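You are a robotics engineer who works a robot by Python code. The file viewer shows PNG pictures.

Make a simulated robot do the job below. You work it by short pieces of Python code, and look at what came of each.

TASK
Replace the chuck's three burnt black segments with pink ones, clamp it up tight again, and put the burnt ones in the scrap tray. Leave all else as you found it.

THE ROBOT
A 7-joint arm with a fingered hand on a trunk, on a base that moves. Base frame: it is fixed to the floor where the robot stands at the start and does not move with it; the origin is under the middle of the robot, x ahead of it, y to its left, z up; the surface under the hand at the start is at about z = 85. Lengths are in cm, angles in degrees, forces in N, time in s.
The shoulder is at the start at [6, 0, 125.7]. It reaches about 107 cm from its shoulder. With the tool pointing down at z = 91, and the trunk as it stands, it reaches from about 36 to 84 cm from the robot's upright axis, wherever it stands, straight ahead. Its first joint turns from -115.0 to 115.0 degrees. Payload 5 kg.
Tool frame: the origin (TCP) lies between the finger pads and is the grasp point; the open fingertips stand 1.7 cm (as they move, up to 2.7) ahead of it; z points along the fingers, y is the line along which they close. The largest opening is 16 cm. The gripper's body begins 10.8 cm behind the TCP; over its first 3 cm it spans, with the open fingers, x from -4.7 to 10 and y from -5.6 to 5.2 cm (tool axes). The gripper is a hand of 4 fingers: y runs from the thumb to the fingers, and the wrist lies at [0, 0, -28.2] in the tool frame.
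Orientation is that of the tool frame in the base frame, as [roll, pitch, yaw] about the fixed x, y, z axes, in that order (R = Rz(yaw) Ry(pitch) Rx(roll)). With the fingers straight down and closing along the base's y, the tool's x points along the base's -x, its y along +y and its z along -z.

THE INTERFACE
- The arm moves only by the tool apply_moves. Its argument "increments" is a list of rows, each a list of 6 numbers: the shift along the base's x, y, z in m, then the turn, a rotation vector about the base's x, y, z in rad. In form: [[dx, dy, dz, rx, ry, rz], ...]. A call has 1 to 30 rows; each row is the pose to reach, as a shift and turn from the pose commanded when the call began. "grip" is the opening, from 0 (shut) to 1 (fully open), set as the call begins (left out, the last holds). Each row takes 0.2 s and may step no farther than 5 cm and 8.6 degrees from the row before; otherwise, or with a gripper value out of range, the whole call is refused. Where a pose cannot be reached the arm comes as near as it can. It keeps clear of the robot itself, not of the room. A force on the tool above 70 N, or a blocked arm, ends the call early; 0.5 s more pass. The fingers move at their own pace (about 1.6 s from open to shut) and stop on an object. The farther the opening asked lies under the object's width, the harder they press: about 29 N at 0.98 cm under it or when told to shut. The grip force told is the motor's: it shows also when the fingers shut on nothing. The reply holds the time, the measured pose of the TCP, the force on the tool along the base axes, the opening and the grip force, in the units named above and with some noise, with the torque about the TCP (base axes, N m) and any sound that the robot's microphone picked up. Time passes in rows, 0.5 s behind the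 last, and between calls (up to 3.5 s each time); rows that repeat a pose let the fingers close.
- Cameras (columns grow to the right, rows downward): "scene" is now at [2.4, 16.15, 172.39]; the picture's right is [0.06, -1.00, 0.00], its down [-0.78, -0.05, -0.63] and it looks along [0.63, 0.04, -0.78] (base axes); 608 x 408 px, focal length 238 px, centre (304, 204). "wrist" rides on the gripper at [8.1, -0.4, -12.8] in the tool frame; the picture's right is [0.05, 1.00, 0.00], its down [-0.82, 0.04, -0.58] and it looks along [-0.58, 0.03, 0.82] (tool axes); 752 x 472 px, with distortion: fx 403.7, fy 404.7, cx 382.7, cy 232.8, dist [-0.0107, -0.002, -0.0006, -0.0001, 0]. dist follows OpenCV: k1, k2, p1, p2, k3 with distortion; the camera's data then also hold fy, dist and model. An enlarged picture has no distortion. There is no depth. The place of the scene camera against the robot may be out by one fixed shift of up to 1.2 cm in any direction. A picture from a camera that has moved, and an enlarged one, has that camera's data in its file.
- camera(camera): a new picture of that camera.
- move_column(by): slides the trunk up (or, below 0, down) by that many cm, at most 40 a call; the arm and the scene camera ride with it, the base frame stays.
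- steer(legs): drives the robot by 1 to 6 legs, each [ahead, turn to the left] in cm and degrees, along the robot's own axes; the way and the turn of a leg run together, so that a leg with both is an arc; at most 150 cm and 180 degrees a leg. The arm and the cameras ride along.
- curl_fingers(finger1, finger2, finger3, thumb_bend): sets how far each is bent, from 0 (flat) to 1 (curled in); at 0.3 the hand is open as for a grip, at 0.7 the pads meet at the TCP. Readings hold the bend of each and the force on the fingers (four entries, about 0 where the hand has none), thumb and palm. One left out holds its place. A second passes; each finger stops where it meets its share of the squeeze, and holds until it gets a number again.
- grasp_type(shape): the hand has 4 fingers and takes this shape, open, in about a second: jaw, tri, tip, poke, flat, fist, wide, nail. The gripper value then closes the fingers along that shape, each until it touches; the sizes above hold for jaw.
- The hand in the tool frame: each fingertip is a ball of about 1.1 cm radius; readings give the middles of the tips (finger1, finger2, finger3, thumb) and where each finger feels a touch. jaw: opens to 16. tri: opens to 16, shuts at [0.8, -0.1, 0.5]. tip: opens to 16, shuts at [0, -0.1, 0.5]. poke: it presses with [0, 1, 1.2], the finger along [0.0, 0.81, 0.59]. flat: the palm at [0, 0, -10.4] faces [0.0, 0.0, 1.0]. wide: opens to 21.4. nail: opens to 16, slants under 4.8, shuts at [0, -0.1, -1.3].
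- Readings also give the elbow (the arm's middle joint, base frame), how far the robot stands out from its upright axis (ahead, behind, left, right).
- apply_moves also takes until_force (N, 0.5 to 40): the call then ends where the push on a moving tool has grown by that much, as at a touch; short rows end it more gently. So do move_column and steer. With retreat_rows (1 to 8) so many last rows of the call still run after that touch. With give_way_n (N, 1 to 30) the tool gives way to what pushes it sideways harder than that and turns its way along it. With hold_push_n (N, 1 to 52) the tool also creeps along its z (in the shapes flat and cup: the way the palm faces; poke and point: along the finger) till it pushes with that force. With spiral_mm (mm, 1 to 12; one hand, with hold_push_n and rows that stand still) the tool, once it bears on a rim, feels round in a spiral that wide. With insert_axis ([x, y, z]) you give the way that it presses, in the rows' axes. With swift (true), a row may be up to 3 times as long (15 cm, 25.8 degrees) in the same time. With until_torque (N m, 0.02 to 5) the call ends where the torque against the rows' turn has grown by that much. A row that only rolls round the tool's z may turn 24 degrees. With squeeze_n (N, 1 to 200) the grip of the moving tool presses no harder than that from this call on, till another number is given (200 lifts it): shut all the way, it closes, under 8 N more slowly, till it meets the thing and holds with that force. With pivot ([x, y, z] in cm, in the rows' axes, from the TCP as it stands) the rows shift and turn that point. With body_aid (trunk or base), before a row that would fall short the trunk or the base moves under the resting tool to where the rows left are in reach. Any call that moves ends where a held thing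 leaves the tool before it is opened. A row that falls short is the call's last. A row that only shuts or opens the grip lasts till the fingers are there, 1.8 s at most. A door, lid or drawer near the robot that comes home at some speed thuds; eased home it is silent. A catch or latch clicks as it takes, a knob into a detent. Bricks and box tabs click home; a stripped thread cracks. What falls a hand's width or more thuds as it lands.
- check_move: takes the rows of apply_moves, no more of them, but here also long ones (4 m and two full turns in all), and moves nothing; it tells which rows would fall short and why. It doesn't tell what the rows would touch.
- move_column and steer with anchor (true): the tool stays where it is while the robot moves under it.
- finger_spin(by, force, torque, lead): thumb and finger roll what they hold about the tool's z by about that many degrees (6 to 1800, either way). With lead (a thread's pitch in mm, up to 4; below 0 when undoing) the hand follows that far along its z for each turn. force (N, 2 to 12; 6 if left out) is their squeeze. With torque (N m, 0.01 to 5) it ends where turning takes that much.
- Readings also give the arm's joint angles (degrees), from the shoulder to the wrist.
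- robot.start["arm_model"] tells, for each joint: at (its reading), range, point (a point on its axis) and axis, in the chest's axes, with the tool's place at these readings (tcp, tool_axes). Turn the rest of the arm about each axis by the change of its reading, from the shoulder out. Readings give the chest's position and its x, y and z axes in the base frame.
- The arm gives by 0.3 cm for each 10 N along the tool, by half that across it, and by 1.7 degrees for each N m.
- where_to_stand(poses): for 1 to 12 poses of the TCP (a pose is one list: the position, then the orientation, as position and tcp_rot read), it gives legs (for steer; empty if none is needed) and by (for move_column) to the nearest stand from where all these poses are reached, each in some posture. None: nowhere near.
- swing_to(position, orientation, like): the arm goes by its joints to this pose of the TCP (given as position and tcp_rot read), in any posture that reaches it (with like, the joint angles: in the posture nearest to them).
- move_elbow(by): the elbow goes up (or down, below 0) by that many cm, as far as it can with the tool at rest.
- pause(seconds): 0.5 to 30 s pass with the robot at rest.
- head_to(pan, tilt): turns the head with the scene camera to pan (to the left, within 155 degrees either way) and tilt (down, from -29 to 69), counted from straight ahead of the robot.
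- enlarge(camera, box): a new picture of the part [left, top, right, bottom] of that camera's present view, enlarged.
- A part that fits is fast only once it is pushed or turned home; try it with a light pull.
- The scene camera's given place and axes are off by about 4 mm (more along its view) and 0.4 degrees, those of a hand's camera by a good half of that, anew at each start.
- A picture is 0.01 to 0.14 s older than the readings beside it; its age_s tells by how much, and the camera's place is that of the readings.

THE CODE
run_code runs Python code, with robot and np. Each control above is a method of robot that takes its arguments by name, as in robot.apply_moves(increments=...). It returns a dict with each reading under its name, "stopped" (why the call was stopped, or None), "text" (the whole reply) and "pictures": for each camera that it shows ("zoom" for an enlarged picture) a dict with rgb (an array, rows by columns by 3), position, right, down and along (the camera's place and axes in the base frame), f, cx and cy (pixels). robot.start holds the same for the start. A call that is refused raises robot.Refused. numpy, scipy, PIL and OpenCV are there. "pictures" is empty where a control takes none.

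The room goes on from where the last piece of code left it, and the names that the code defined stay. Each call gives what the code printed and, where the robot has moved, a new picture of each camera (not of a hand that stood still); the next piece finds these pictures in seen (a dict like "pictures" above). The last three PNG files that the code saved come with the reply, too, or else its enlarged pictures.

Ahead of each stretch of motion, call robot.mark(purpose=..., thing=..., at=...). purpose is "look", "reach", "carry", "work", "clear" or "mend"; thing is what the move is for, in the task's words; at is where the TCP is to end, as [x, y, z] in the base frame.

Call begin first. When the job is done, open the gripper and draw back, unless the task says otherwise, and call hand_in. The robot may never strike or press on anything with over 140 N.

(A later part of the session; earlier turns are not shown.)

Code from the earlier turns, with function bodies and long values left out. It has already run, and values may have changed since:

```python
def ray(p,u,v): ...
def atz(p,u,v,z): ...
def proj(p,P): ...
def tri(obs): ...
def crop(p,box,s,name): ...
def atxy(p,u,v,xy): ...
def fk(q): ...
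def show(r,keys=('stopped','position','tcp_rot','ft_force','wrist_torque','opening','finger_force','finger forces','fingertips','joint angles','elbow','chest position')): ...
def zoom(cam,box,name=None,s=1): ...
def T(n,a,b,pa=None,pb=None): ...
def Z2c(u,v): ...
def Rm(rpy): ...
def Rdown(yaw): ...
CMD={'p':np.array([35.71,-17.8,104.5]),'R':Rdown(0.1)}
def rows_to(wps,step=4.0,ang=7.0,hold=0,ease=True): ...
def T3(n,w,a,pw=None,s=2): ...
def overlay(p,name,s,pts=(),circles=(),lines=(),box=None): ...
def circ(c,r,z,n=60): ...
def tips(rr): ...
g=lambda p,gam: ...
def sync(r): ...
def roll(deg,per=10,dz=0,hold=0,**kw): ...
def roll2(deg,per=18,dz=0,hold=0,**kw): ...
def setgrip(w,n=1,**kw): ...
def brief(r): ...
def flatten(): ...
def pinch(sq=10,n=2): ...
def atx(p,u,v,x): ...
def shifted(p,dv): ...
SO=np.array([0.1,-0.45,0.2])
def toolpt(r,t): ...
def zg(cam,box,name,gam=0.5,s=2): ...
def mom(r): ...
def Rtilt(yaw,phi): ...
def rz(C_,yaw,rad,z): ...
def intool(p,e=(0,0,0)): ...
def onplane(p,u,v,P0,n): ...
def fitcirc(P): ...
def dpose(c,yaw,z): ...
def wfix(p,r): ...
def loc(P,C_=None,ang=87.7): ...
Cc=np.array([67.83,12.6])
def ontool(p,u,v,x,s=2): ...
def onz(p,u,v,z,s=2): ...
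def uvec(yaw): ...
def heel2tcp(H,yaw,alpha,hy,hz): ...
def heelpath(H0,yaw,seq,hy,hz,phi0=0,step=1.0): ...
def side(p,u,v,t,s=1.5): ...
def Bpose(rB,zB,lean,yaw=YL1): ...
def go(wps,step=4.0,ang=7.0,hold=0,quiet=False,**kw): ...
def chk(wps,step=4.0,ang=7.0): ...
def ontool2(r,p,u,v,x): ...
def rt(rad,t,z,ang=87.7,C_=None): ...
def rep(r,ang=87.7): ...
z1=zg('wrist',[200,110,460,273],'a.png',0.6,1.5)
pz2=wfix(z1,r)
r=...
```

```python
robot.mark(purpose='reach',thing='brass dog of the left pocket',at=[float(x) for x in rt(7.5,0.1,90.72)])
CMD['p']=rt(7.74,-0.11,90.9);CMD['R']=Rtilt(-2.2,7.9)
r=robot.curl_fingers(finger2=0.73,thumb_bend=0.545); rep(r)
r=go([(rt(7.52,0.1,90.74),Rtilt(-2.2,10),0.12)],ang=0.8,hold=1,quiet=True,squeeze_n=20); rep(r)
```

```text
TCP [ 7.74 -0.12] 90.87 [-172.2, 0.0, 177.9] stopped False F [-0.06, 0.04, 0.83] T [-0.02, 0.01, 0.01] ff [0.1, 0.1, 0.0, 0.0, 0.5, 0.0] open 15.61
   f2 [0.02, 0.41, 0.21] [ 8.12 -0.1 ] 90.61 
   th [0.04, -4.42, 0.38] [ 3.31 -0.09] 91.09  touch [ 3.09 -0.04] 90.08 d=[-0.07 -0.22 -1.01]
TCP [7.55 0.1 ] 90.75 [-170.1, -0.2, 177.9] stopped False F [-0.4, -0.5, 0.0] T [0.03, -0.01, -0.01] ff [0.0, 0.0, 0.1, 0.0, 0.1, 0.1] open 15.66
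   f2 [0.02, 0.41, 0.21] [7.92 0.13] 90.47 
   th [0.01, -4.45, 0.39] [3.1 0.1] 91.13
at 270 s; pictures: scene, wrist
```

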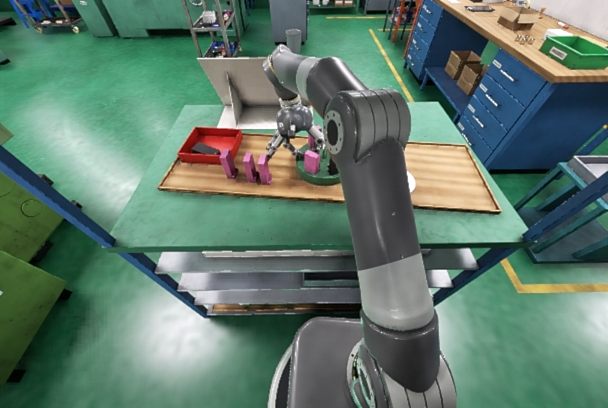

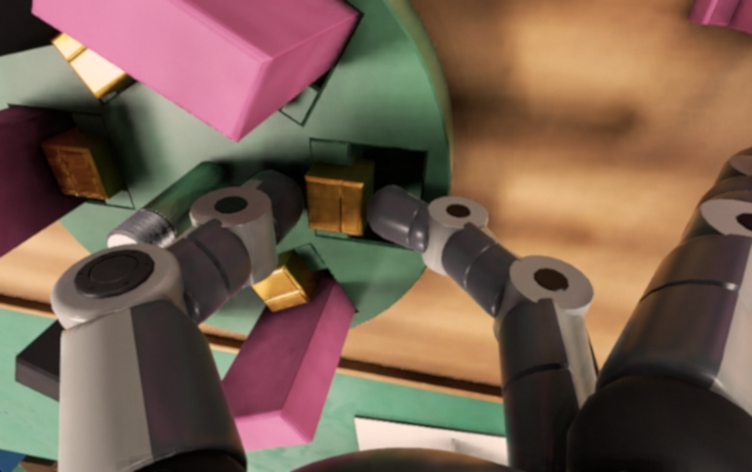

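```python
r=robot.curl_fingers(finger2=0.78,thumb_bend=0.62); rep(r); print(r['bend'])
r=robot.pause(seconds=0.5); rep(r)
z1=zg('wrist',[200,110,460,273],'a.png',0.6,1.5)
```

```text
TCP [ 7.53 -0.05] 91.08 [-169.8, -0.2, 177.8] stopped False F [-0.43, -1.29, 2.34] T [-0.24, 0.04, 0.0] ff [0.1, 12.8, 0.0, 0.1, 17.0, 0.0] open 14.59
   f2 [0.01, 0.61, 0.1] [ 8.11 -0.04] 90.87  touch [7.36 0.01] 90.93 d=[-0.08 -0.75  0.05]
   th [-0.04, -3.45, 0.42] [ 4.06 -0.09] 91.28  touch [ 4.59 -0.22] 90.79 d=[ 0.15  0.53 -0.48]
[0.02, 0.73, 0.02, 0.6]
TCP [ 7.55 -0.06] 91.11 [-169.8, -0.1, 177.8] stopped False F [0.38, -0.94, 4.61] T [-0.17, -0.05, 0.04] ff [0.1, 13.2, 0.0, 0.1, 17.3, 0.0] open 14.5
   f2 [-0.04, 0.83, 0.19] [ 8.33 -0.1 ] 90.78  touch [7.45 0.03] 90.92 d=[-0.16 -0.87  0.15]
   th [0.02, -3.33, 0.47] [ 4.19 -0.04] 91.24  touch [ 4.86 -0.12] 90.79 d=[ 0.1   0.67 -0.45]
at 272 s; pictures: scene, wrist, a.png
```

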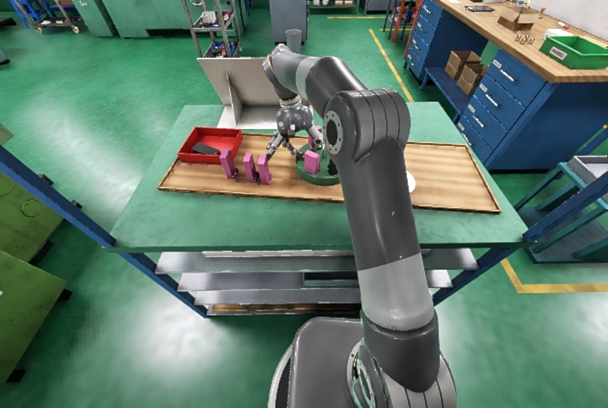

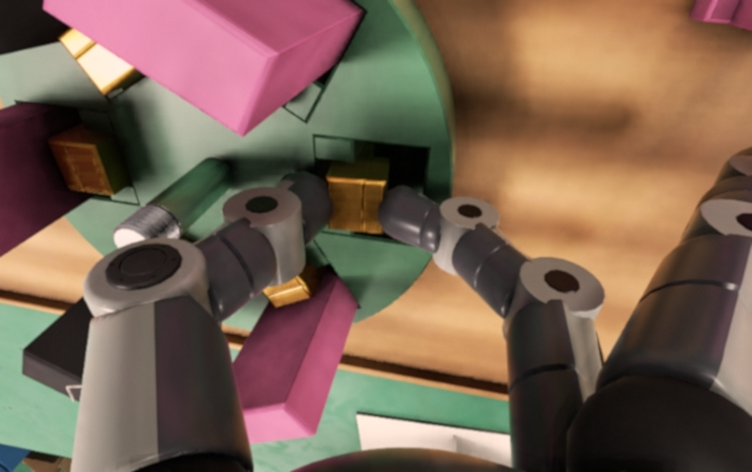

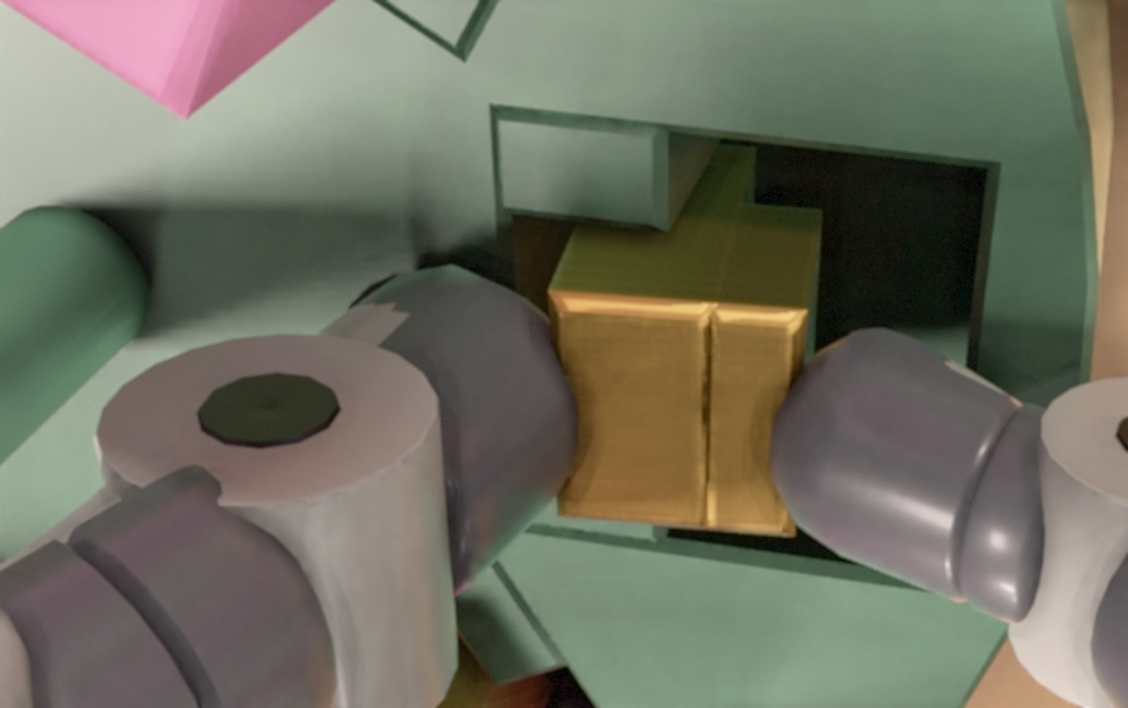

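```python
robot.mark(purpose='carry',thing='brass dog of the left pocket',at=[71,28.9,89.7])
r=go([(rt(7.6,0.1,92.0),None,0.25),(rt(7.8,0.1,94.6),None,0.5)],hold=1,quiet=True); rep(r)
z1=zg('wrist',[230,110,460,254],'a.png',0.6,1.5)
z2=zg('scene',[280,130,340,170],'b.png',0.6,1.5)
```

```text
TCP [7.82 0.15] 94.72 [-170.2, -0.4, 177.8] stopped False F [0.4, -0.9, -1.5] T [0.0, 0.01, 0.01] ff [0.1, 13.5, 0.0, 0.0, 13.1, 0.1] open 14.27
   f2 [-0.03, 0.99, 0.3] [8.74 0.13] 94.26  touch [7.93 0.16] 94.32 d=[-0.06 -0.81  0.07]
   th [0.06, -3.06, 0.42] [4.73 0.21] 94.83  touch [5.63 0.09] 94.62 d=[ 0.15  0.89 -0.21]
at 275 s; pictures: scene, wrist, a.png, b.png
```

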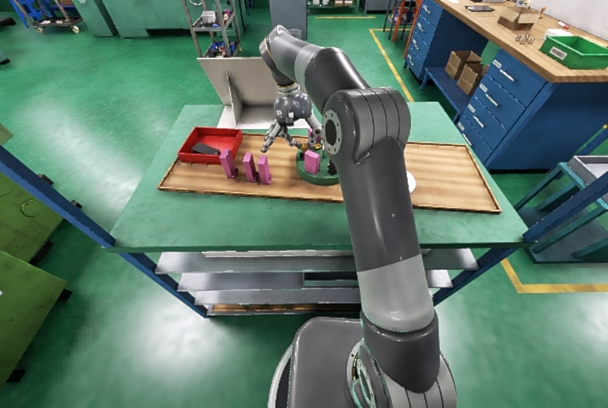

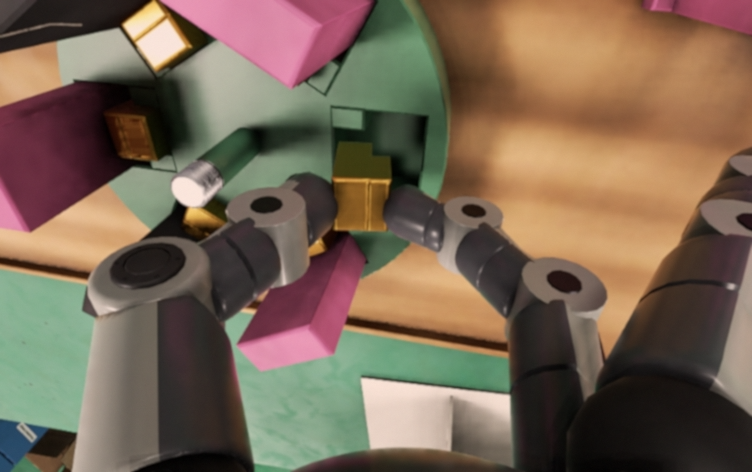

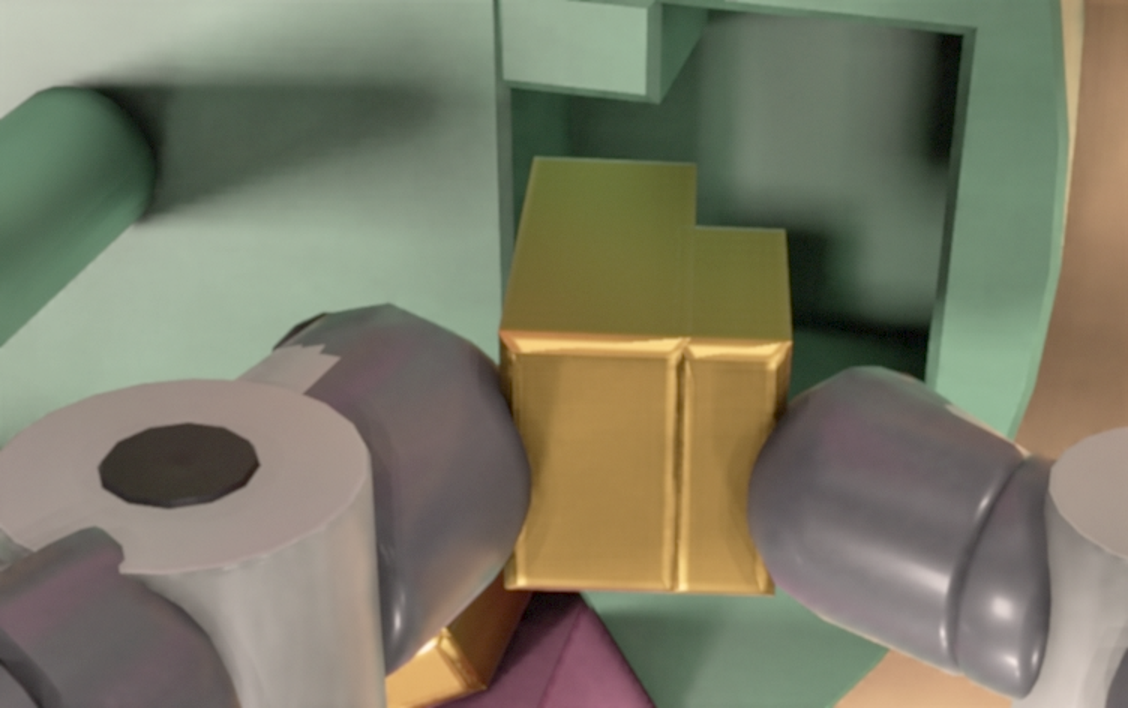

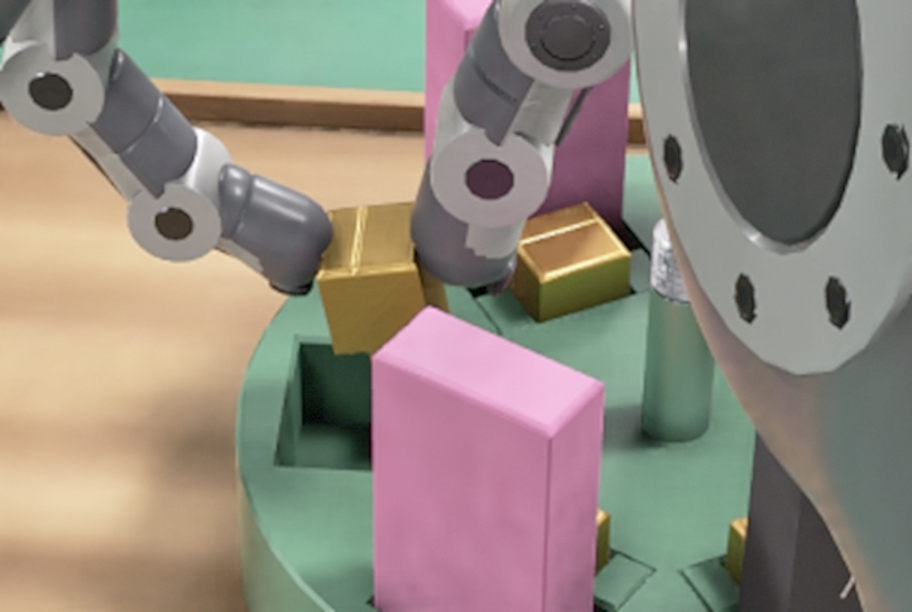

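```python
def tl(p,r,u,v,x,s=1.5): return ontool2(r,p,u/s,v/s,x)
for x in (1.2,1.35,1.5):
    print(x,{n:tuple(tl(z1,r,u,v,x)[1:]) for n,(u,v) in dict(bi=(533,156),bo=(697,163),L=(695,226),N=(786,229),ti=(500,331),to=(792,341)).items()})
for x in (-1.2,-1.05,-0.9):
    print(x,{n:tuple(tl(z1,r,u,v,x)[1:]) for n,(u,v) in dict(ti=(505,588),to=(774,594)).items()})
```

```text
1.2 {'bi': (np.float64(-2.07), np.float64(3.74)), 'bo': (np.float64(-0.62), np.float64(3.76)), 'L': (np.float64(-0.61), np.float64(2.44)), 'N': (np.float64(0.15), np.float64(2.47)), 'ti': (np.float64(-2.02), np.float64(0.43)), 'to': (np.float64(0.17), np.float64(0.48))}
1.35 {'bi': (np.float64(-2.04), np.float64(3.38)), 'bo': (np.float64(-0.62), np.float64(3.41)), 'L': (np.float64(-0.6), np.float64(2.12)), 'N': (np.float64(0.14), np.float64(2.14)), 'ti': (np.float64(-1.99), np.float64(0.15)), 'to': (np.float64(0.15), np.float64(0.2))}
1.5 {'bi': (np.float64(-2.0), np.float64(3.03)), 'bo': (np.float64(-0.61), np.float64(3.05)), 'L': (np.float64(-0.6), np.float64(1.79)), 'N': (np.float64(0.12), np.float64(1.81)), 'ti': (np.float64(-1.96), np.float64(-0.14)), 'to': (np.float64(0.14), np.float64(-0.09))}
-1.2 {'ti': (np.float64(-2.04), np.float64(0.5)), 'to': (np.float64(0.18), np.float64(0.58))}
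-1.05 {'ti': (np.float64(-2.01), np.float64(0.29)), 'to': (np.float64(0.16), np.float64(0.36))}
-0.9 {'ti': (np.float64(-1.99), np.float64(0.07)), 'to': (np.float64(0.15), np.float64(0.15))}
at 275 s; pictures: none, as the robot has not moved
```

```python
z1=zg('wrist',[315,95,440,174],'a.png',0.4,1.5)
z2=zg('scene',[250,165,280,185],'b.png',0.7,1.5)
z3=zg('scene',[290,145,326,169],'c.png',0.5,1.5)
```

```text
at 275 s; pictures: a.png, b.png, c.png
```

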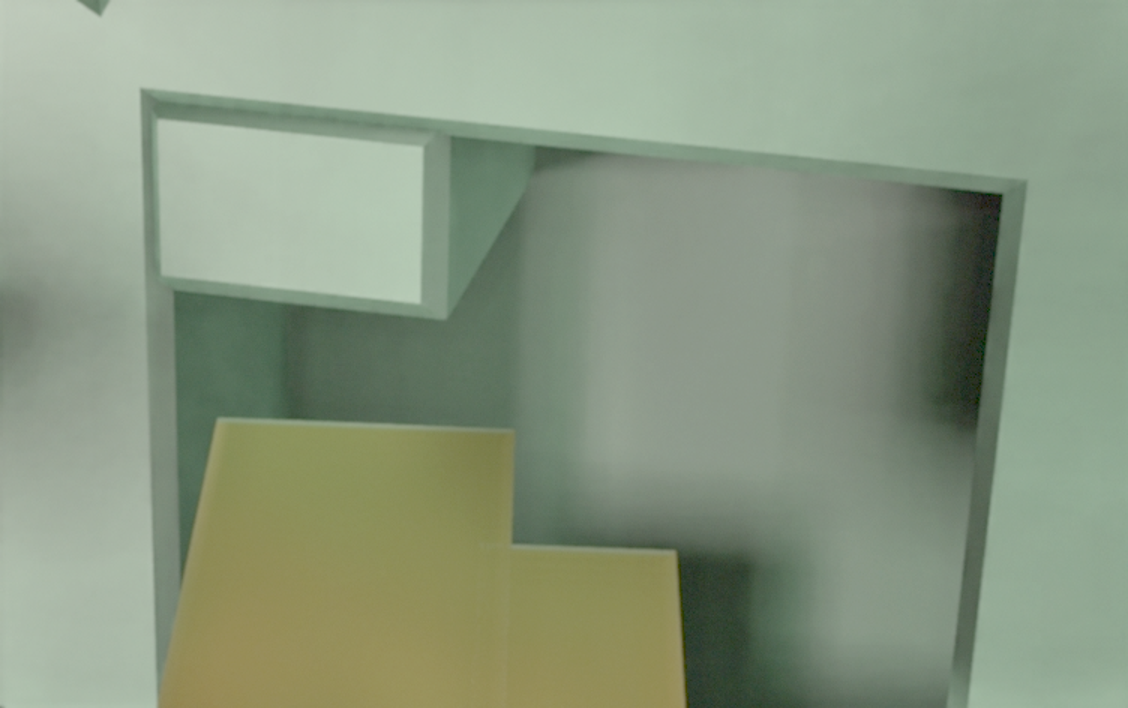

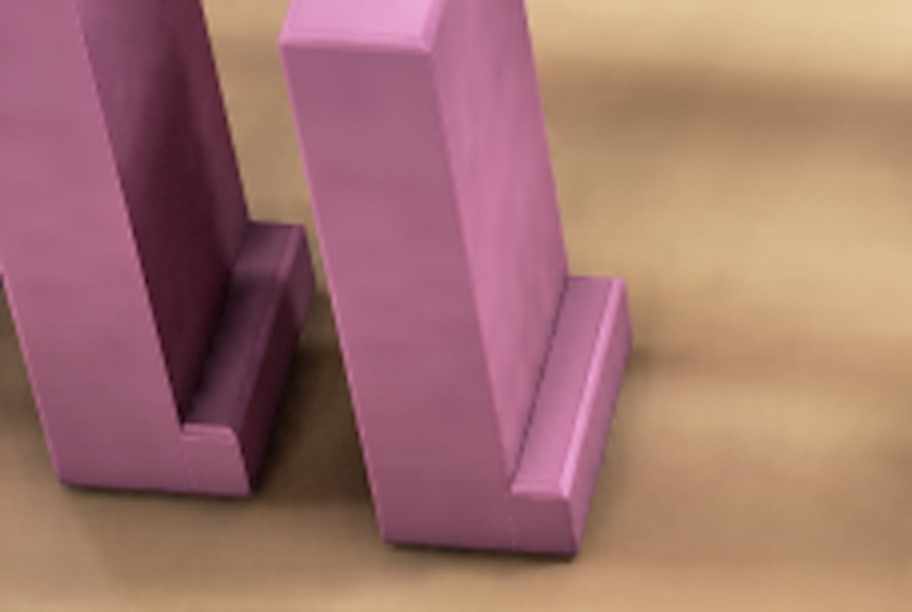

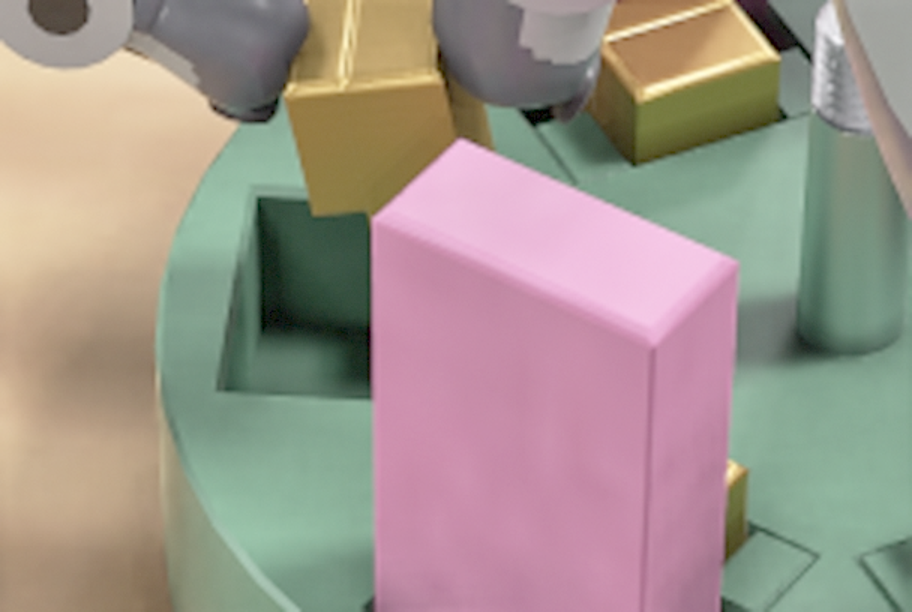

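```python
p2=shifted(z2,SO);p3=shifted(z3,SO);p1=wfix(z1,r)
B=atz(p2,577/1.5,554/1.5,85.8);print('toe bottom',B)
for n,(u,v) in dict(toe_chamf=(566,498),toe_top=(562,490),seg_chamf=(430,54),seg_top=(425,44),heel=(383,542)).items(): print(n,atx(p2,u/1.5,v/1.5,B[0]+(0.1 if 'top' in n else 0)))
T=atz(p3,250/1.5,186/1.5,89.74);print('pocket far corner',T,'floor',atx(p3,262/1.5,328/1.5,T[0]-0.1))
# dog nose height in the scene picture
Rr=Rm(r['tcp_rot']);X=np.array(r['position'])+Rr.apply([1.28,0.15,0.4]);print(X)
for n,(u,v) in dict(top=(285,96),N=(313,216),ti=(441,78)).items(): print(n,atx(p3,u/1.5,v/1.5,X[0]))
# slot floor from the wrist picture
A=atz(p1,174/1.5,291/1.5,89.8);u_=uvec(-2.3);print('slot inner wall',loc(A),'floor',onplane(p1,288/1.5,310/1.5,A,u_))
A=atz(p1,446/1.5,320/1.5,89.8);print('step',loc(A),'floor',onplane(p1,534/1.5,170/1.5,A,u_))
```

```text
toe bottom [57.29 30.51 85.8 ]
toe_chamf [57.29 30.54 86.94]
toe_top [57.39 30.6  86.99]
seg_chamf [57.29 31.38 95.13]
seg_top [57.39 31.45 95.21]
heel [57.29 33.27 85.87]
pocket far corner [70.61 21.38 89.74] floor [70.51 21.23 87.09]
[66.71 20.55 94.31]
top [66.71 20.54 94.5 ]
N [66.71 20.16 92.4 ]
ti [66.71 18.37 94.91]
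slot inner wall [4.5  1.35] floor [67.66 17.11 87.34]
step [5.94 1.37] floor [66.7  18.59 87.37]
at 275 s; pictures: none, as the robot has not moved
```

```python
ST=np.array([71.0,28.6])
robot.mark(purpose='carry',thing='brass dog of the left pocket',at=[71,28.6,89.7])
r=go([([69.6,25.5,94.6],Rtilt(-2.3,5),2.0),([71,28.6,91.5],Rtilt(-2.3,0.7),2.0),([71,28.6,90.4],None,1.0)],hold=1,quiet=True); brief(r)
r=go([([71,28.6,89.2],None,0.25)],until_force=1.8,quiet=True); brief(r); print(r['fingertips'])
z1=zg('wrist',[230,110,460,254],'a.png',0.6,1.5)
z2=zg('scene',[260,135,320,175],'b.png',0.6,1.5)
```

```text
{'stopped': None, 'position': [70.99, 28.66, 90.35], 'tcp_rot': [-179.2, 0.1, 177.7], 'ft_force': [0.4, 0.9, -0.3], 'wrist_torque': [-0.02, 0.01, -0.02], 'opening': 14.27, 'finger forces': [0.1, 13.1, 0.1, 0.0, 13.3, 0.0], 'bend': [0.02, 0.71, 0.02, 0.61], 'touch': [None, [0.04, 0.1, 0.42], None, [0.04, -2.05, 0.39]]} j7 -89.4 []
{'stopped': "stopped in row 5: the force on the tool changed by as much as was asked; the commanded pose now lies on the row's line, as far along as the tool got", 'position': [71.11, 28.65, 89.85], 'tcp_rot': [-179.2, 0.1, 177.7], 'ft_force': [-0.1, -0.2, -0.2], 'wrist_torque': [0.04, 0.03, 0.0], 'opening': 14.26, 'finger forces': [0.0, 13.5, 0.0, 0.1, 13.5, 0.1], 'bend': [0.02, 0.71, 0.02, 0.61], 'touch': [None, [0.05, 0.22, 0.45], None, [-0.04, -2.0, 0.39]]} j7 -89.0 []
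[[3.02, 12.31, -1.43], [-0.03, 0.99, 0.3], [-2.97, 12.57, -1.44], [-0.01, -3.01, 0.44]]
at 279 s; pictures: scene, wrist, a.png, b.png
```

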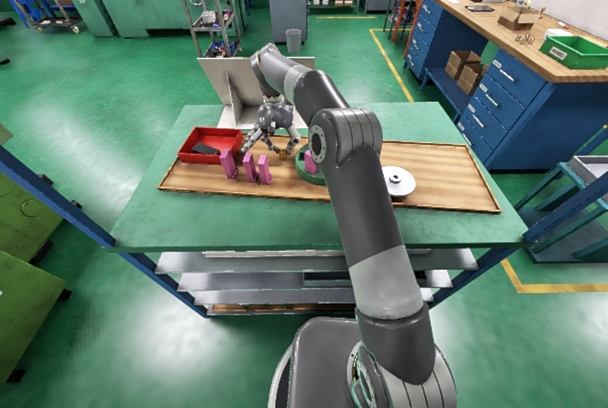

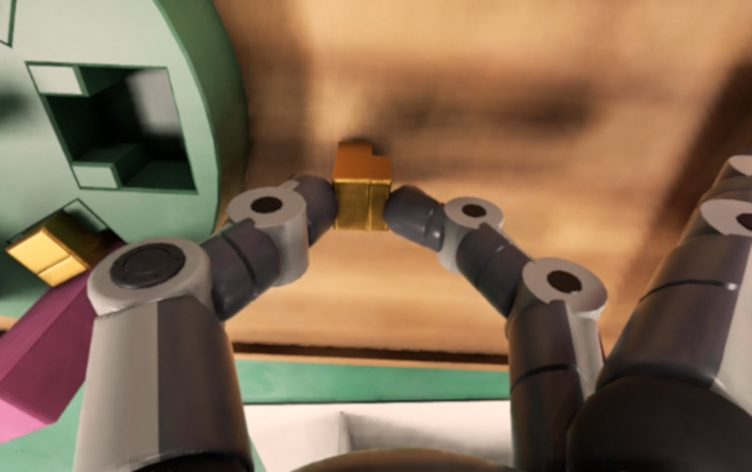

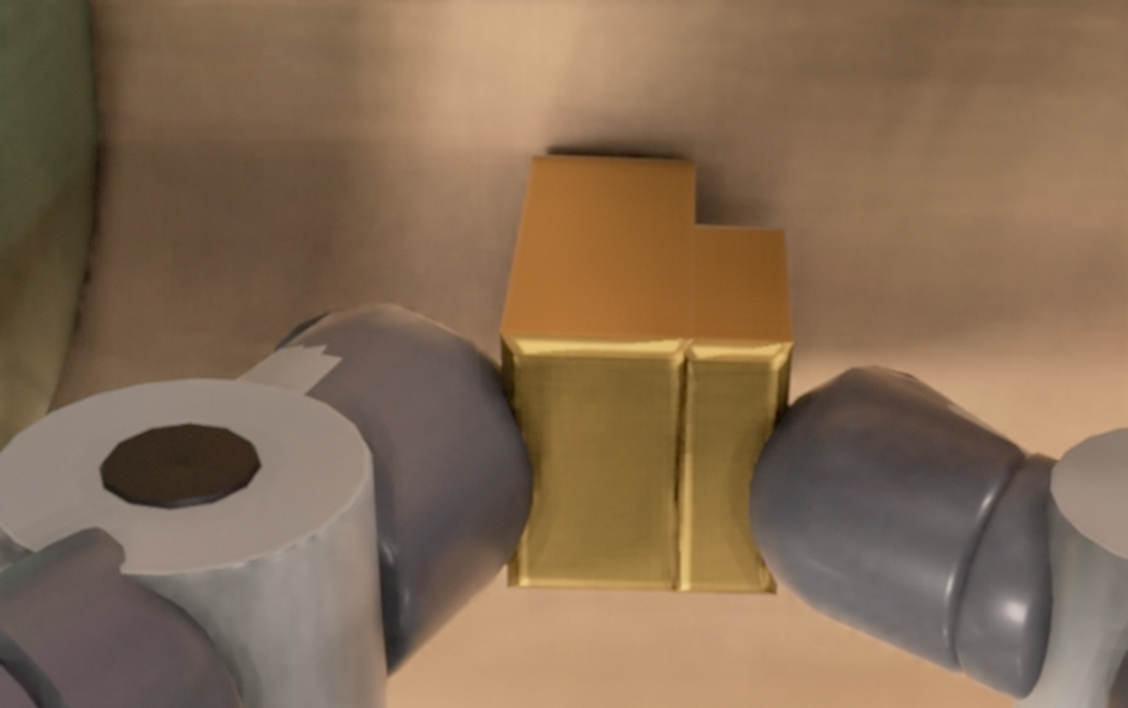

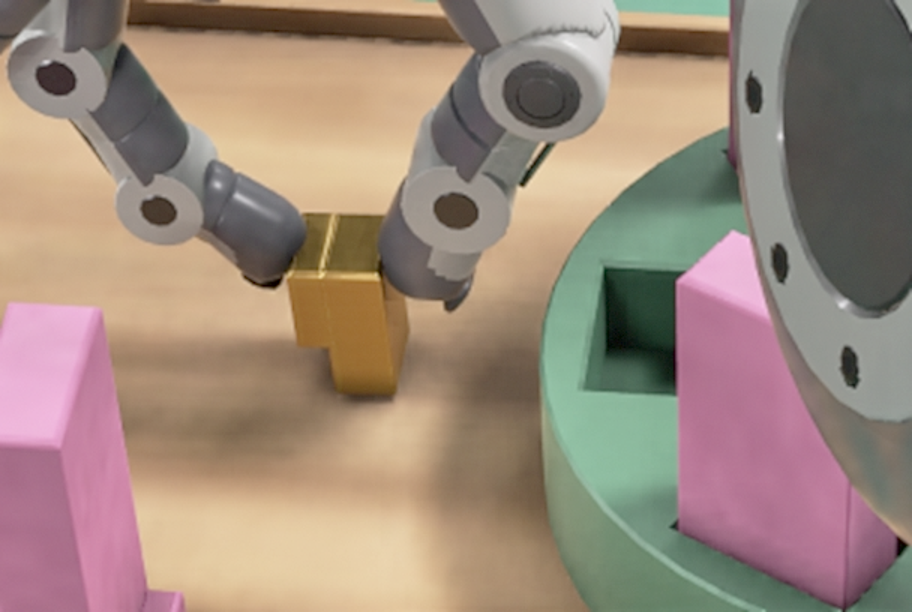

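```python
robot.mark(purpose='clear',thing='brass dog of the left pocket',at=[71,28.7,93])
CMD['p']=np.array([71.02,28.62,89.85])
r=go([(CMD['p']+[0,0,-0.1],None)],quiet=True)
r=setgrip(5.0,n=2); brief(r); print(r['fingertips'])
z1=zg('wrist',[230,110,460,254],'b.png',0.6,1.2); DOG0=(z1,r)
robot.mark(purpose='reach',thing='pink spare segment 1',at=[61.5,44.7,93.8])
r=go([([71,28.7,93],None,1.5),([69.5,32,98.5],None),([64.5,40.5,99.5],Rtilt(-1,-1)),([61.5,44.6,97.6],Rtilt(0,0),2.5)],hold=1,quiet=True); brief(r)
z1=zg('wrist',[230,90,530,278],'a.png',0.8,1.5)
```

```text
{'stopped': None, 'position': [71.09, 28.66, 89.76], 'tcp_rot': [-179.2, 0.1, 177.7], 'mean force': [0.19, -0.01, 0.41], 'ft_force': [-0.4, -0.6, 0.0], 'wrist_torque': [0.0, -0.02, 0.01], 'opening': 5.02, 'finger forces': [0.0, 0.1, 0.0, 0.0, 0.0, 0.0], 'bend': [0.03, 0.57, 0.02, 0.57]} j7 -88.9 []
[[3.0, 12.2, -1.25], [-0.02, 3.59, 0.75], [-2.97, 12.57, -1.44], [0.06, -3.8, 0.31]]
{'stopped': None, 'position': [61.59, 44.64, 97.44], 'tcp_rot': [179.8, 0.1, -180.0], 'ft_force': [1.2, -0.4, -0.1], 'wrist_torque': [0.0, 0.02, -0.03], 'opening': 4.96, 'finger forces': [0.0, 0.1, 0.0, 0.0, 0.1, 0.1], 'bend': [0.03, 0.57, 0.02, 0.57]} j7 -85.8 []
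at 283 s; pictures: scene, wrist, b.png, a.png
```

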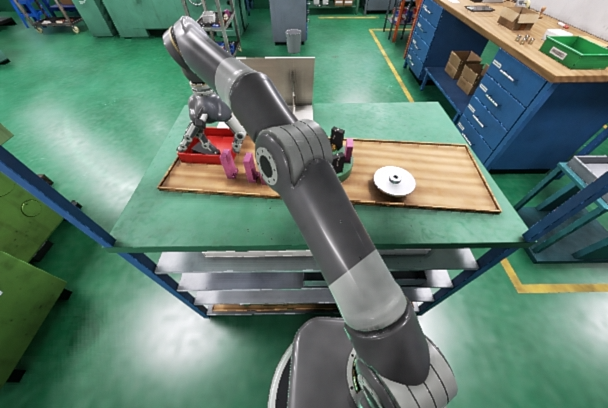

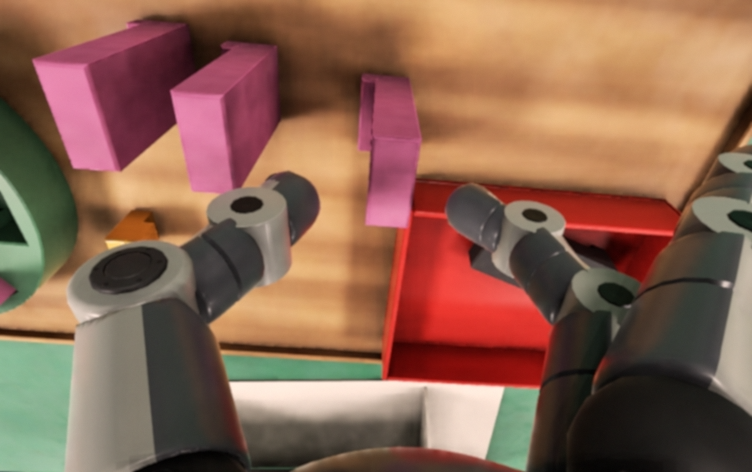

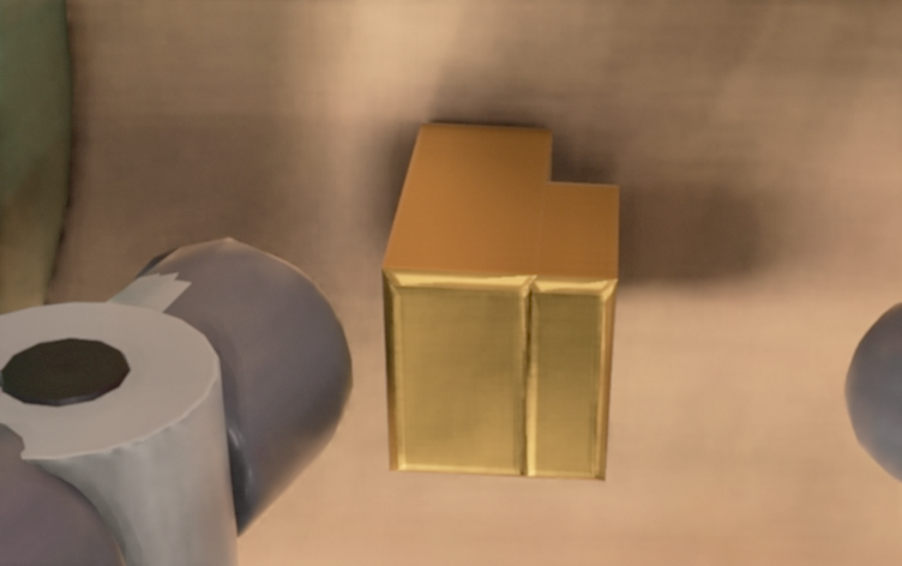

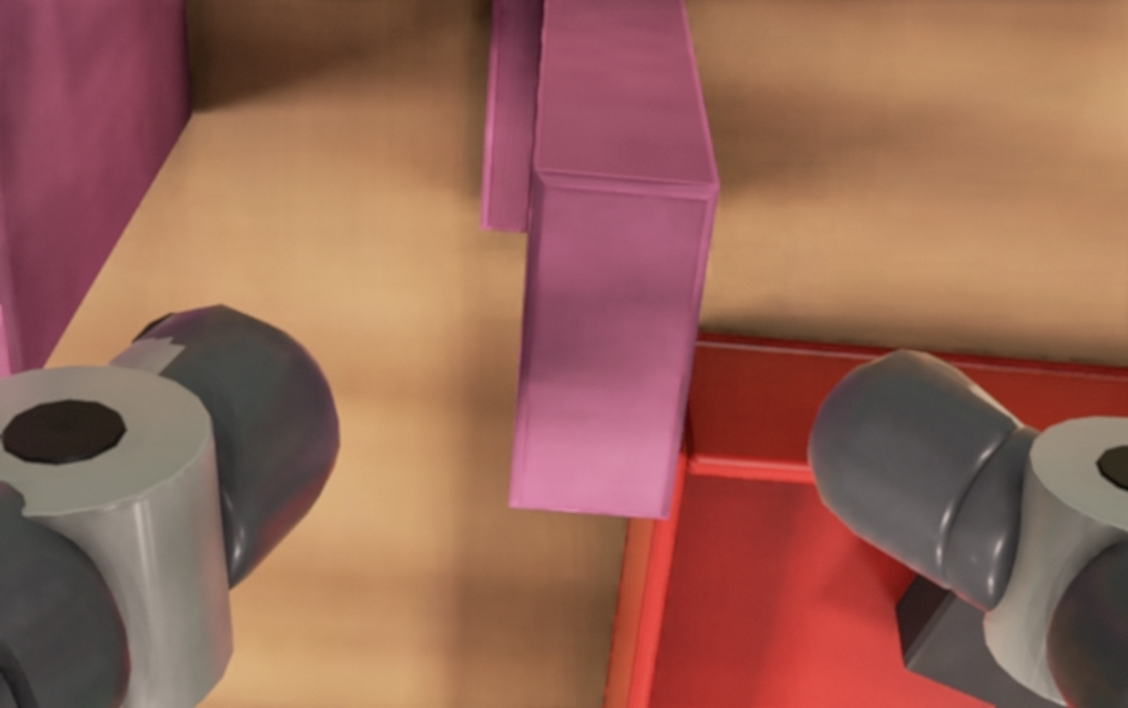

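```python
pz=wfix(z1,r)
for zt_ in (95.2,95.3,95.45):
    P=[atz(pz,u/1.5,v/1.5,zt_) for u,v in [(534,168),(720,183),(668,519),(509,507)]]
    print(zt_,np.round(P,2).tolist(),np.mean(P,0))
pw=wfix(seen['wrist'],r)
print('bottom',[atz(pw,u,v,85.85) for u,v in [(363,73),(409,75)]])
for nm,pts in dict(s2=[(171,91),(225,94),(233,191),(192,191)],s3=[(33,59),(84,63),(119,170),(72,168)]).items():
    P=[atz(pw,u,v,95.25) for u,v in pts];print(nm,np.round(P,2).tolist(),np.mean(P,0))
pd=wfix(*DOG0)
print('dog bottom',[atz(pd,u/1.2,v/1.2,85.85) for u,v in [(421,124),(552,129)]])
for zt_ in (89.3,89.45,89.6):
    P=[atz(pd,u/1.2,v/1.2,zt_) for u,v in [(384,268),(617,278),(605,480),(390,470)]];print(zt_,np.round(P,2).tolist(),np.mean(P,0))
```

```text
95.2 [[59.51, 43.98, 95.2], [59.57, 45.95, 95.2], [63.91, 45.79, 95.2], [63.83, 43.85, 95.2]] [61.7  44.89 95.2 ]
95.3 [[59.47, 43.98, 95.3], [59.53, 45.94, 95.3], [63.84, 45.78, 95.3], [63.76, 43.85, 95.3]] [61.65 44.89 95.3 ]
95.45 [[59.41, 43.98, 95.45], [59.47, 45.92, 95.45], [63.73, 45.76, 95.45], [63.66, 43.85, 95.45]] [61.57 44.88 95.45]
bottom [array([59.52, 43.27, 85.85]), array([59.49, 45.97, 85.85])]
s2 [[58.2, 36.49, 95.25], [58.21, 38.47, 95.25], [62.34, 38.12, 95.25], [62.43, 36.35, 95.25]] [60.3  37.36 95.25]
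s3 [[57.31, 31.82, 95.25], [57.36, 33.61, 95.25], [61.58, 33.52, 95.25], [61.59, 31.58, 95.25]] [59.46 32.63 95.25]
dog bottom [array([69.88, 26.56, 85.85]), array([69.91, 28.04, 85.85])]
89.3 [[69.88, 26.58, 89.3], [69.94, 28.79, 89.3], [72.3, 28.7, 89.3], [72.22, 26.48, 89.3]] [71.08 27.64 89.3 ]
89.45 [[69.8, 26.6, 89.45], [69.86, 28.79, 89.45], [72.19, 28.7, 89.45], [72.11, 26.5, 89.45]] [70.99 27.65 89.45]
89.6 [[69.72, 26.63, 89.6], [69.79, 28.79, 89.6], [72.09, 28.7, 89.6], [72.01, 26.53, 89.6]] [70.9  27.66 89.6 ]
at 283 s; pictures: none, as the robot has not moved
```

```python
robot.mark(purpose='reach',thing='pink spare segment 1',at=[61.6,45.0,93.8])
r=go([([61.6,45.0,93.9],Rtilt(-1.9,0),1.2)],hold=1,quiet=True,squeeze_n=18); brief(r)
r=setgrip(0,n=2,squeeze_n=18); brief(r); print(r['fingertips'])
z1=zg('wrist',[270,80,500,224],'a.png',0.8,1.5)
wps=[([61.6,44.8,95.3],None,0.8),([62.8,42.6,95.7],None,2),([66.5,40.2,95.5],None,3),([69.8,35,95],None,3),([71.1,31.3,94.4],Rtilt(-2.3,0),2)]
chk(wps)
```

```text
{'stopped': None, 'position': [61.59, 44.93, 93.92], 'tcp_rot': [180.0, -0.1, 178.2], 'ft_force': [0.5, -0.3, -0.3], 'wrist_torque': [0.02, 0.01, -0.02], 'opening': 4.96, 'finger forces': [0.0, 0.1, 0.0, 0.1, 0.0, 0.0], 'bend': [0.03, 0.57, 0.02, 0.57]} j7 -79.3 []
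{'stopped': None, 'position': [61.59, 44.98, 93.89], 'tcp_rot': [179.9, -0.1, 178.2], 'mean force': [-0.12, -0.05, 0.02], 'ft_force': [0.3, -0.6, 0.5], 'wrist_torque': [0.05, 0.01, 0.01], 'opening': 1.53, 'finger forces': [0.0, 15.9, 0.0, 0.1, 15.9, 0.1], 'bend': [0.17, 0.68, 0.19, 0.65], 'touch': [None, [0.02, 0.75, 0.53], None, [0.04, -1.27, 0.43]]} j7 -79.2 []
[[3.03, 10.6, 0.06], [-0.01, 1.53, 0.58], [-2.95, 10.51, -0.11], [-0.02, -2.16, 0.38]]
11 every row is in reach
fingertips at the last pose, as now bent (base frame): [[68.6, 42.0, 94.4], [71.2, 32.9, 93.8], [74.6, 41.6, 94.5], [71.1, 29.2, 94.0]]
at 287 s; pictures: scene, wrist, a.png
```

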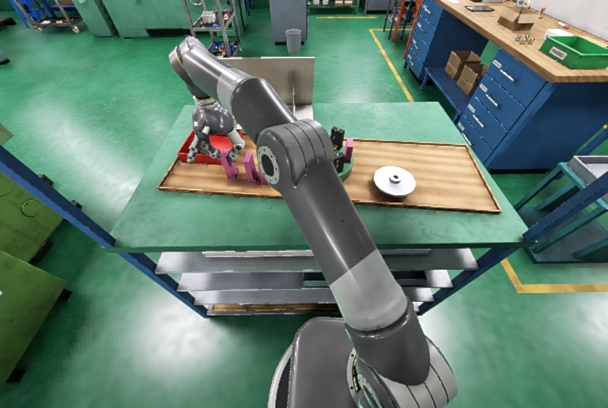

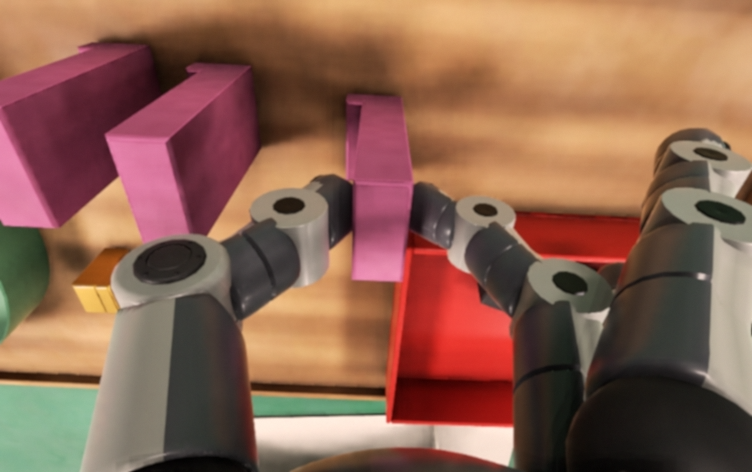

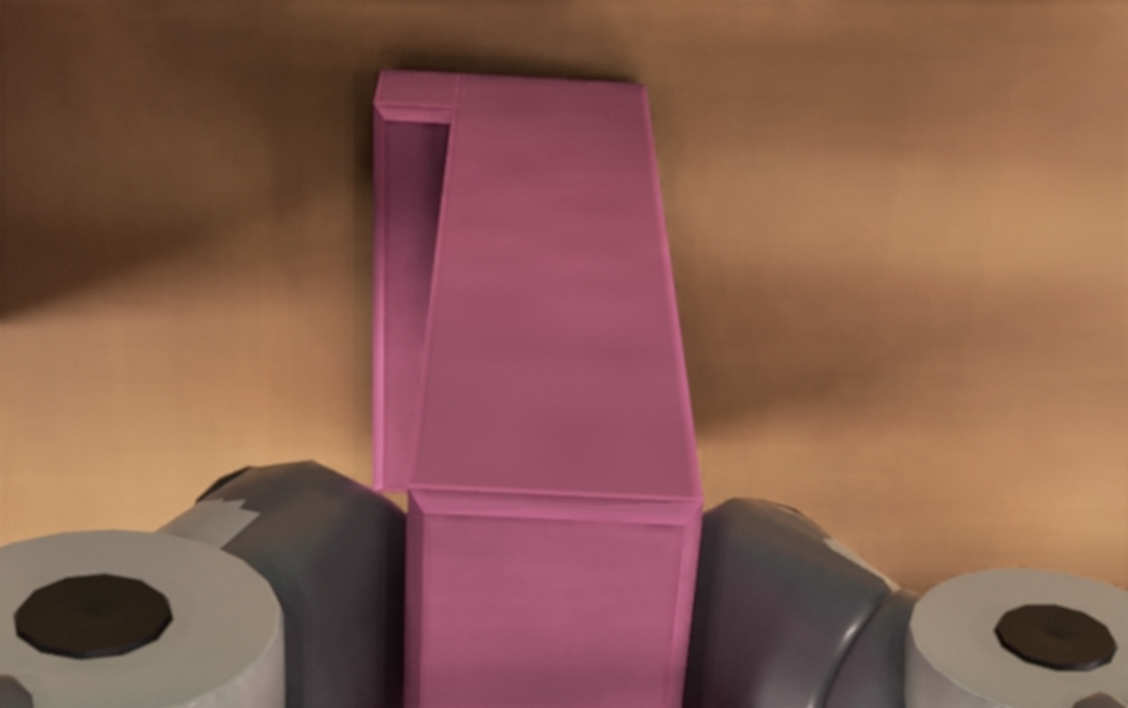

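```python
SP0=(z1,r)
wps[-1]=([71.1,31.9,94.4],Rtilt(-2.3,0),2)
robot.mark(purpose='carry',thing='pink spare segment 1 to the dog',at=[71.1,30.1,93.9])
r=go(wps,hold=2,quiet=True); brief(r)
z1=zg('wrist',[270,80,500,224],'a.png',0.8,1.5)
z2=zg('scene',[260,135,320,175],'b.png',0.6,1.5)
```

```text
{'stopped': None, 'position': [70.92, 31.92, 94.41], 'tcp_rot': [179.8, -0.1, 177.8], 'mean force': [0.17, -0.05, -2.3], 'ft_force': [0.7, 0.1, -1.8], 'wrist_torque': [-0.01, 0.03, -0.02], 'opening': 1.53, 'finger forces': [0.1, 15.9, 0.1, 0.0, 16.0, 0.0], 'bend': [0.27, 0.68, 0.27, 0.65], 'touch': [None, [-0.01, 0.79, 0.61], None, [0.01, -1.23, 0.35]]} j7 -95.0 []
at 290 s; pictures: scene, wrist, a.png, b.png
```

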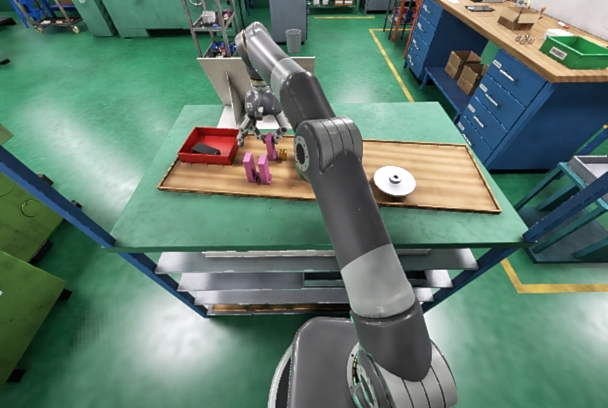

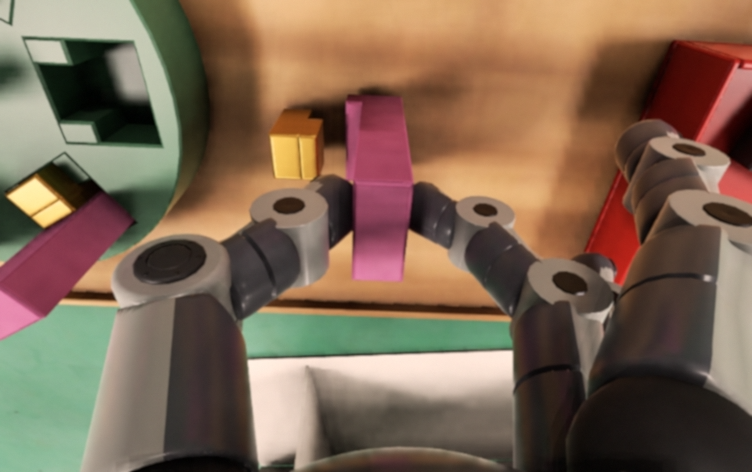

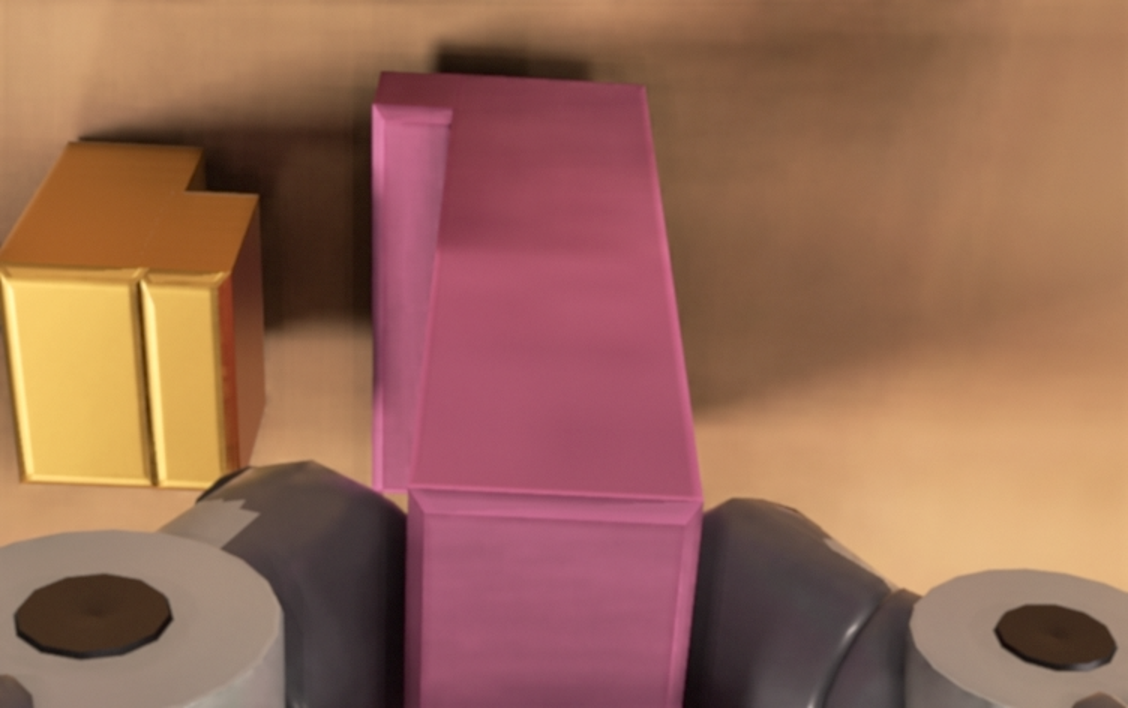

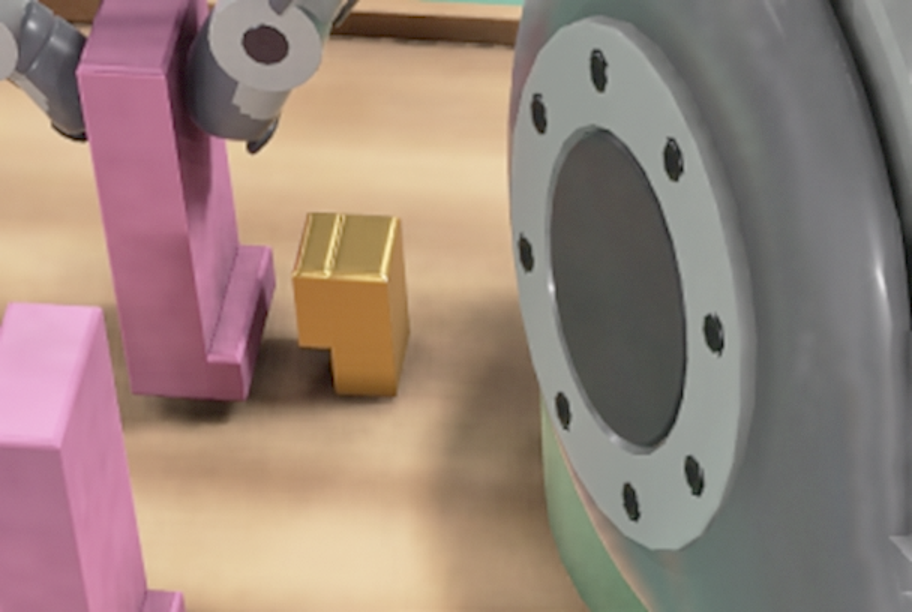

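```python
pz=wfix(z1,r);S0=np.array([71.0,28.0])
def L(P): return loc(P,S0)
for zb in (85.85,86.0):
    print('board z',zb)
    print(' dog bottom',[L(atz(pz,u/1.5,v/1.5,zb)) for u,v in [(68,142),(203,147)]])
    for h in (3.5,3.6): print(' dog top',h,[L(atz(pz,u/1.5,v/1.5,zb+h)) for u,v in [(-2,264),(227,272),(235,490),(19,482)]])
    print(' dog N',[L(atz(pz,u/1.5,v/1.5,zb+h)) for h in (1.3,1.5) for u,v in [(259,195),(266,410)]])
    zs=zb+0.52
    print(' seg bottom',[L(atz(pz,u/1.5,v/1.5,zs)) for u,v in [(381,72),(644,86)]])
    print(' toe top',[L(atz(pz,u/1.5,v/1.5,zs+1.13)) for u,v in [(372,105),(374,491)]])
    print(' seg top',[L(atz(pz,u/1.5,v/1.5,zs+9.35)) for u,v in [(408,486),(702,498)]])
pw=wfix(seen['wrist'],r);print('seg top far',[L(atz(pw,u,v,85.85+.52+9.4)) for u,v in [(352,279),(403,281)]])
ps=shifted(z2,SO)
print('scene dog',[L(atz(ps,u/1.5,v/1.5,85.8)) for u,v in [(397,395),(335,394)]],'seg',[L(atz(ps,u/1.5,v/1.5,86.32)) for u,v in [(247,401),(132,394)]])
```

```text
board z 85.85
 dog bottom [array([-1.57,  0.92]), array([-0.1 ,  0.95])]
 dog top 3.5 [array([-1.53,  0.9 ]), array([0.63, 0.94]), array([ 0.62, -1.39]), array([-1.57, -1.42])]
 dog top 3.6 [array([-1.51,  0.94]), array([0.65, 0.98]), array([ 0.64, -1.34]), array([-1.54, -1.36])]
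 dog N [array([0.67, 0.91]), array([ 0.67, -1.54]), array([0.7 , 0.98]), array([ 0.7 , -1.44])]
 seg bottom [array([1.88, 2.01]), array([4.64, 2.02])]
 toe top [array([1.87, 2.02]), array([ 1.9, -2.3])]
 seg top [array([2.71, 2.09]), array([4.65, 2.11])]
board z 86.0
 dog bottom [array([-1.53,  0.97]), array([-0.07,  1.  ])]
 dog top 3.5 [array([-1.49,  0.96]), array([0.65, 1.  ]), array([ 0.64, -1.31]), array([-1.53, -1.34])]
 dog top 3.6 [array([-1.47,  1.  ]), array([0.67, 1.04]), array([ 0.66, -1.26]), array([-1.5 , -1.28])]
 dog N [array([0.69, 0.96]), array([ 0.69, -1.47]), array([0.72, 1.04]), array([ 0.72, -1.37])]
 seg bottom [array([1.89, 2.06]), array([4.63, 2.06])]
 toe top [array([1.88, 2.06]), array([ 1.91, -2.22])]
 seg top [array([2.72, 2.17]), array([4.63, 2.19])]
seg top far [array([ 2.72, -2.13]), array([ 4.67, -2.13])]
scene dog [array([-1.66,  0.9 ]), array([-0.14,  1.01])] seg [array([1.82, 2.07]), array([4.65, 2.09])]
at 290 s; pictures: none, as the robot has not moved
```

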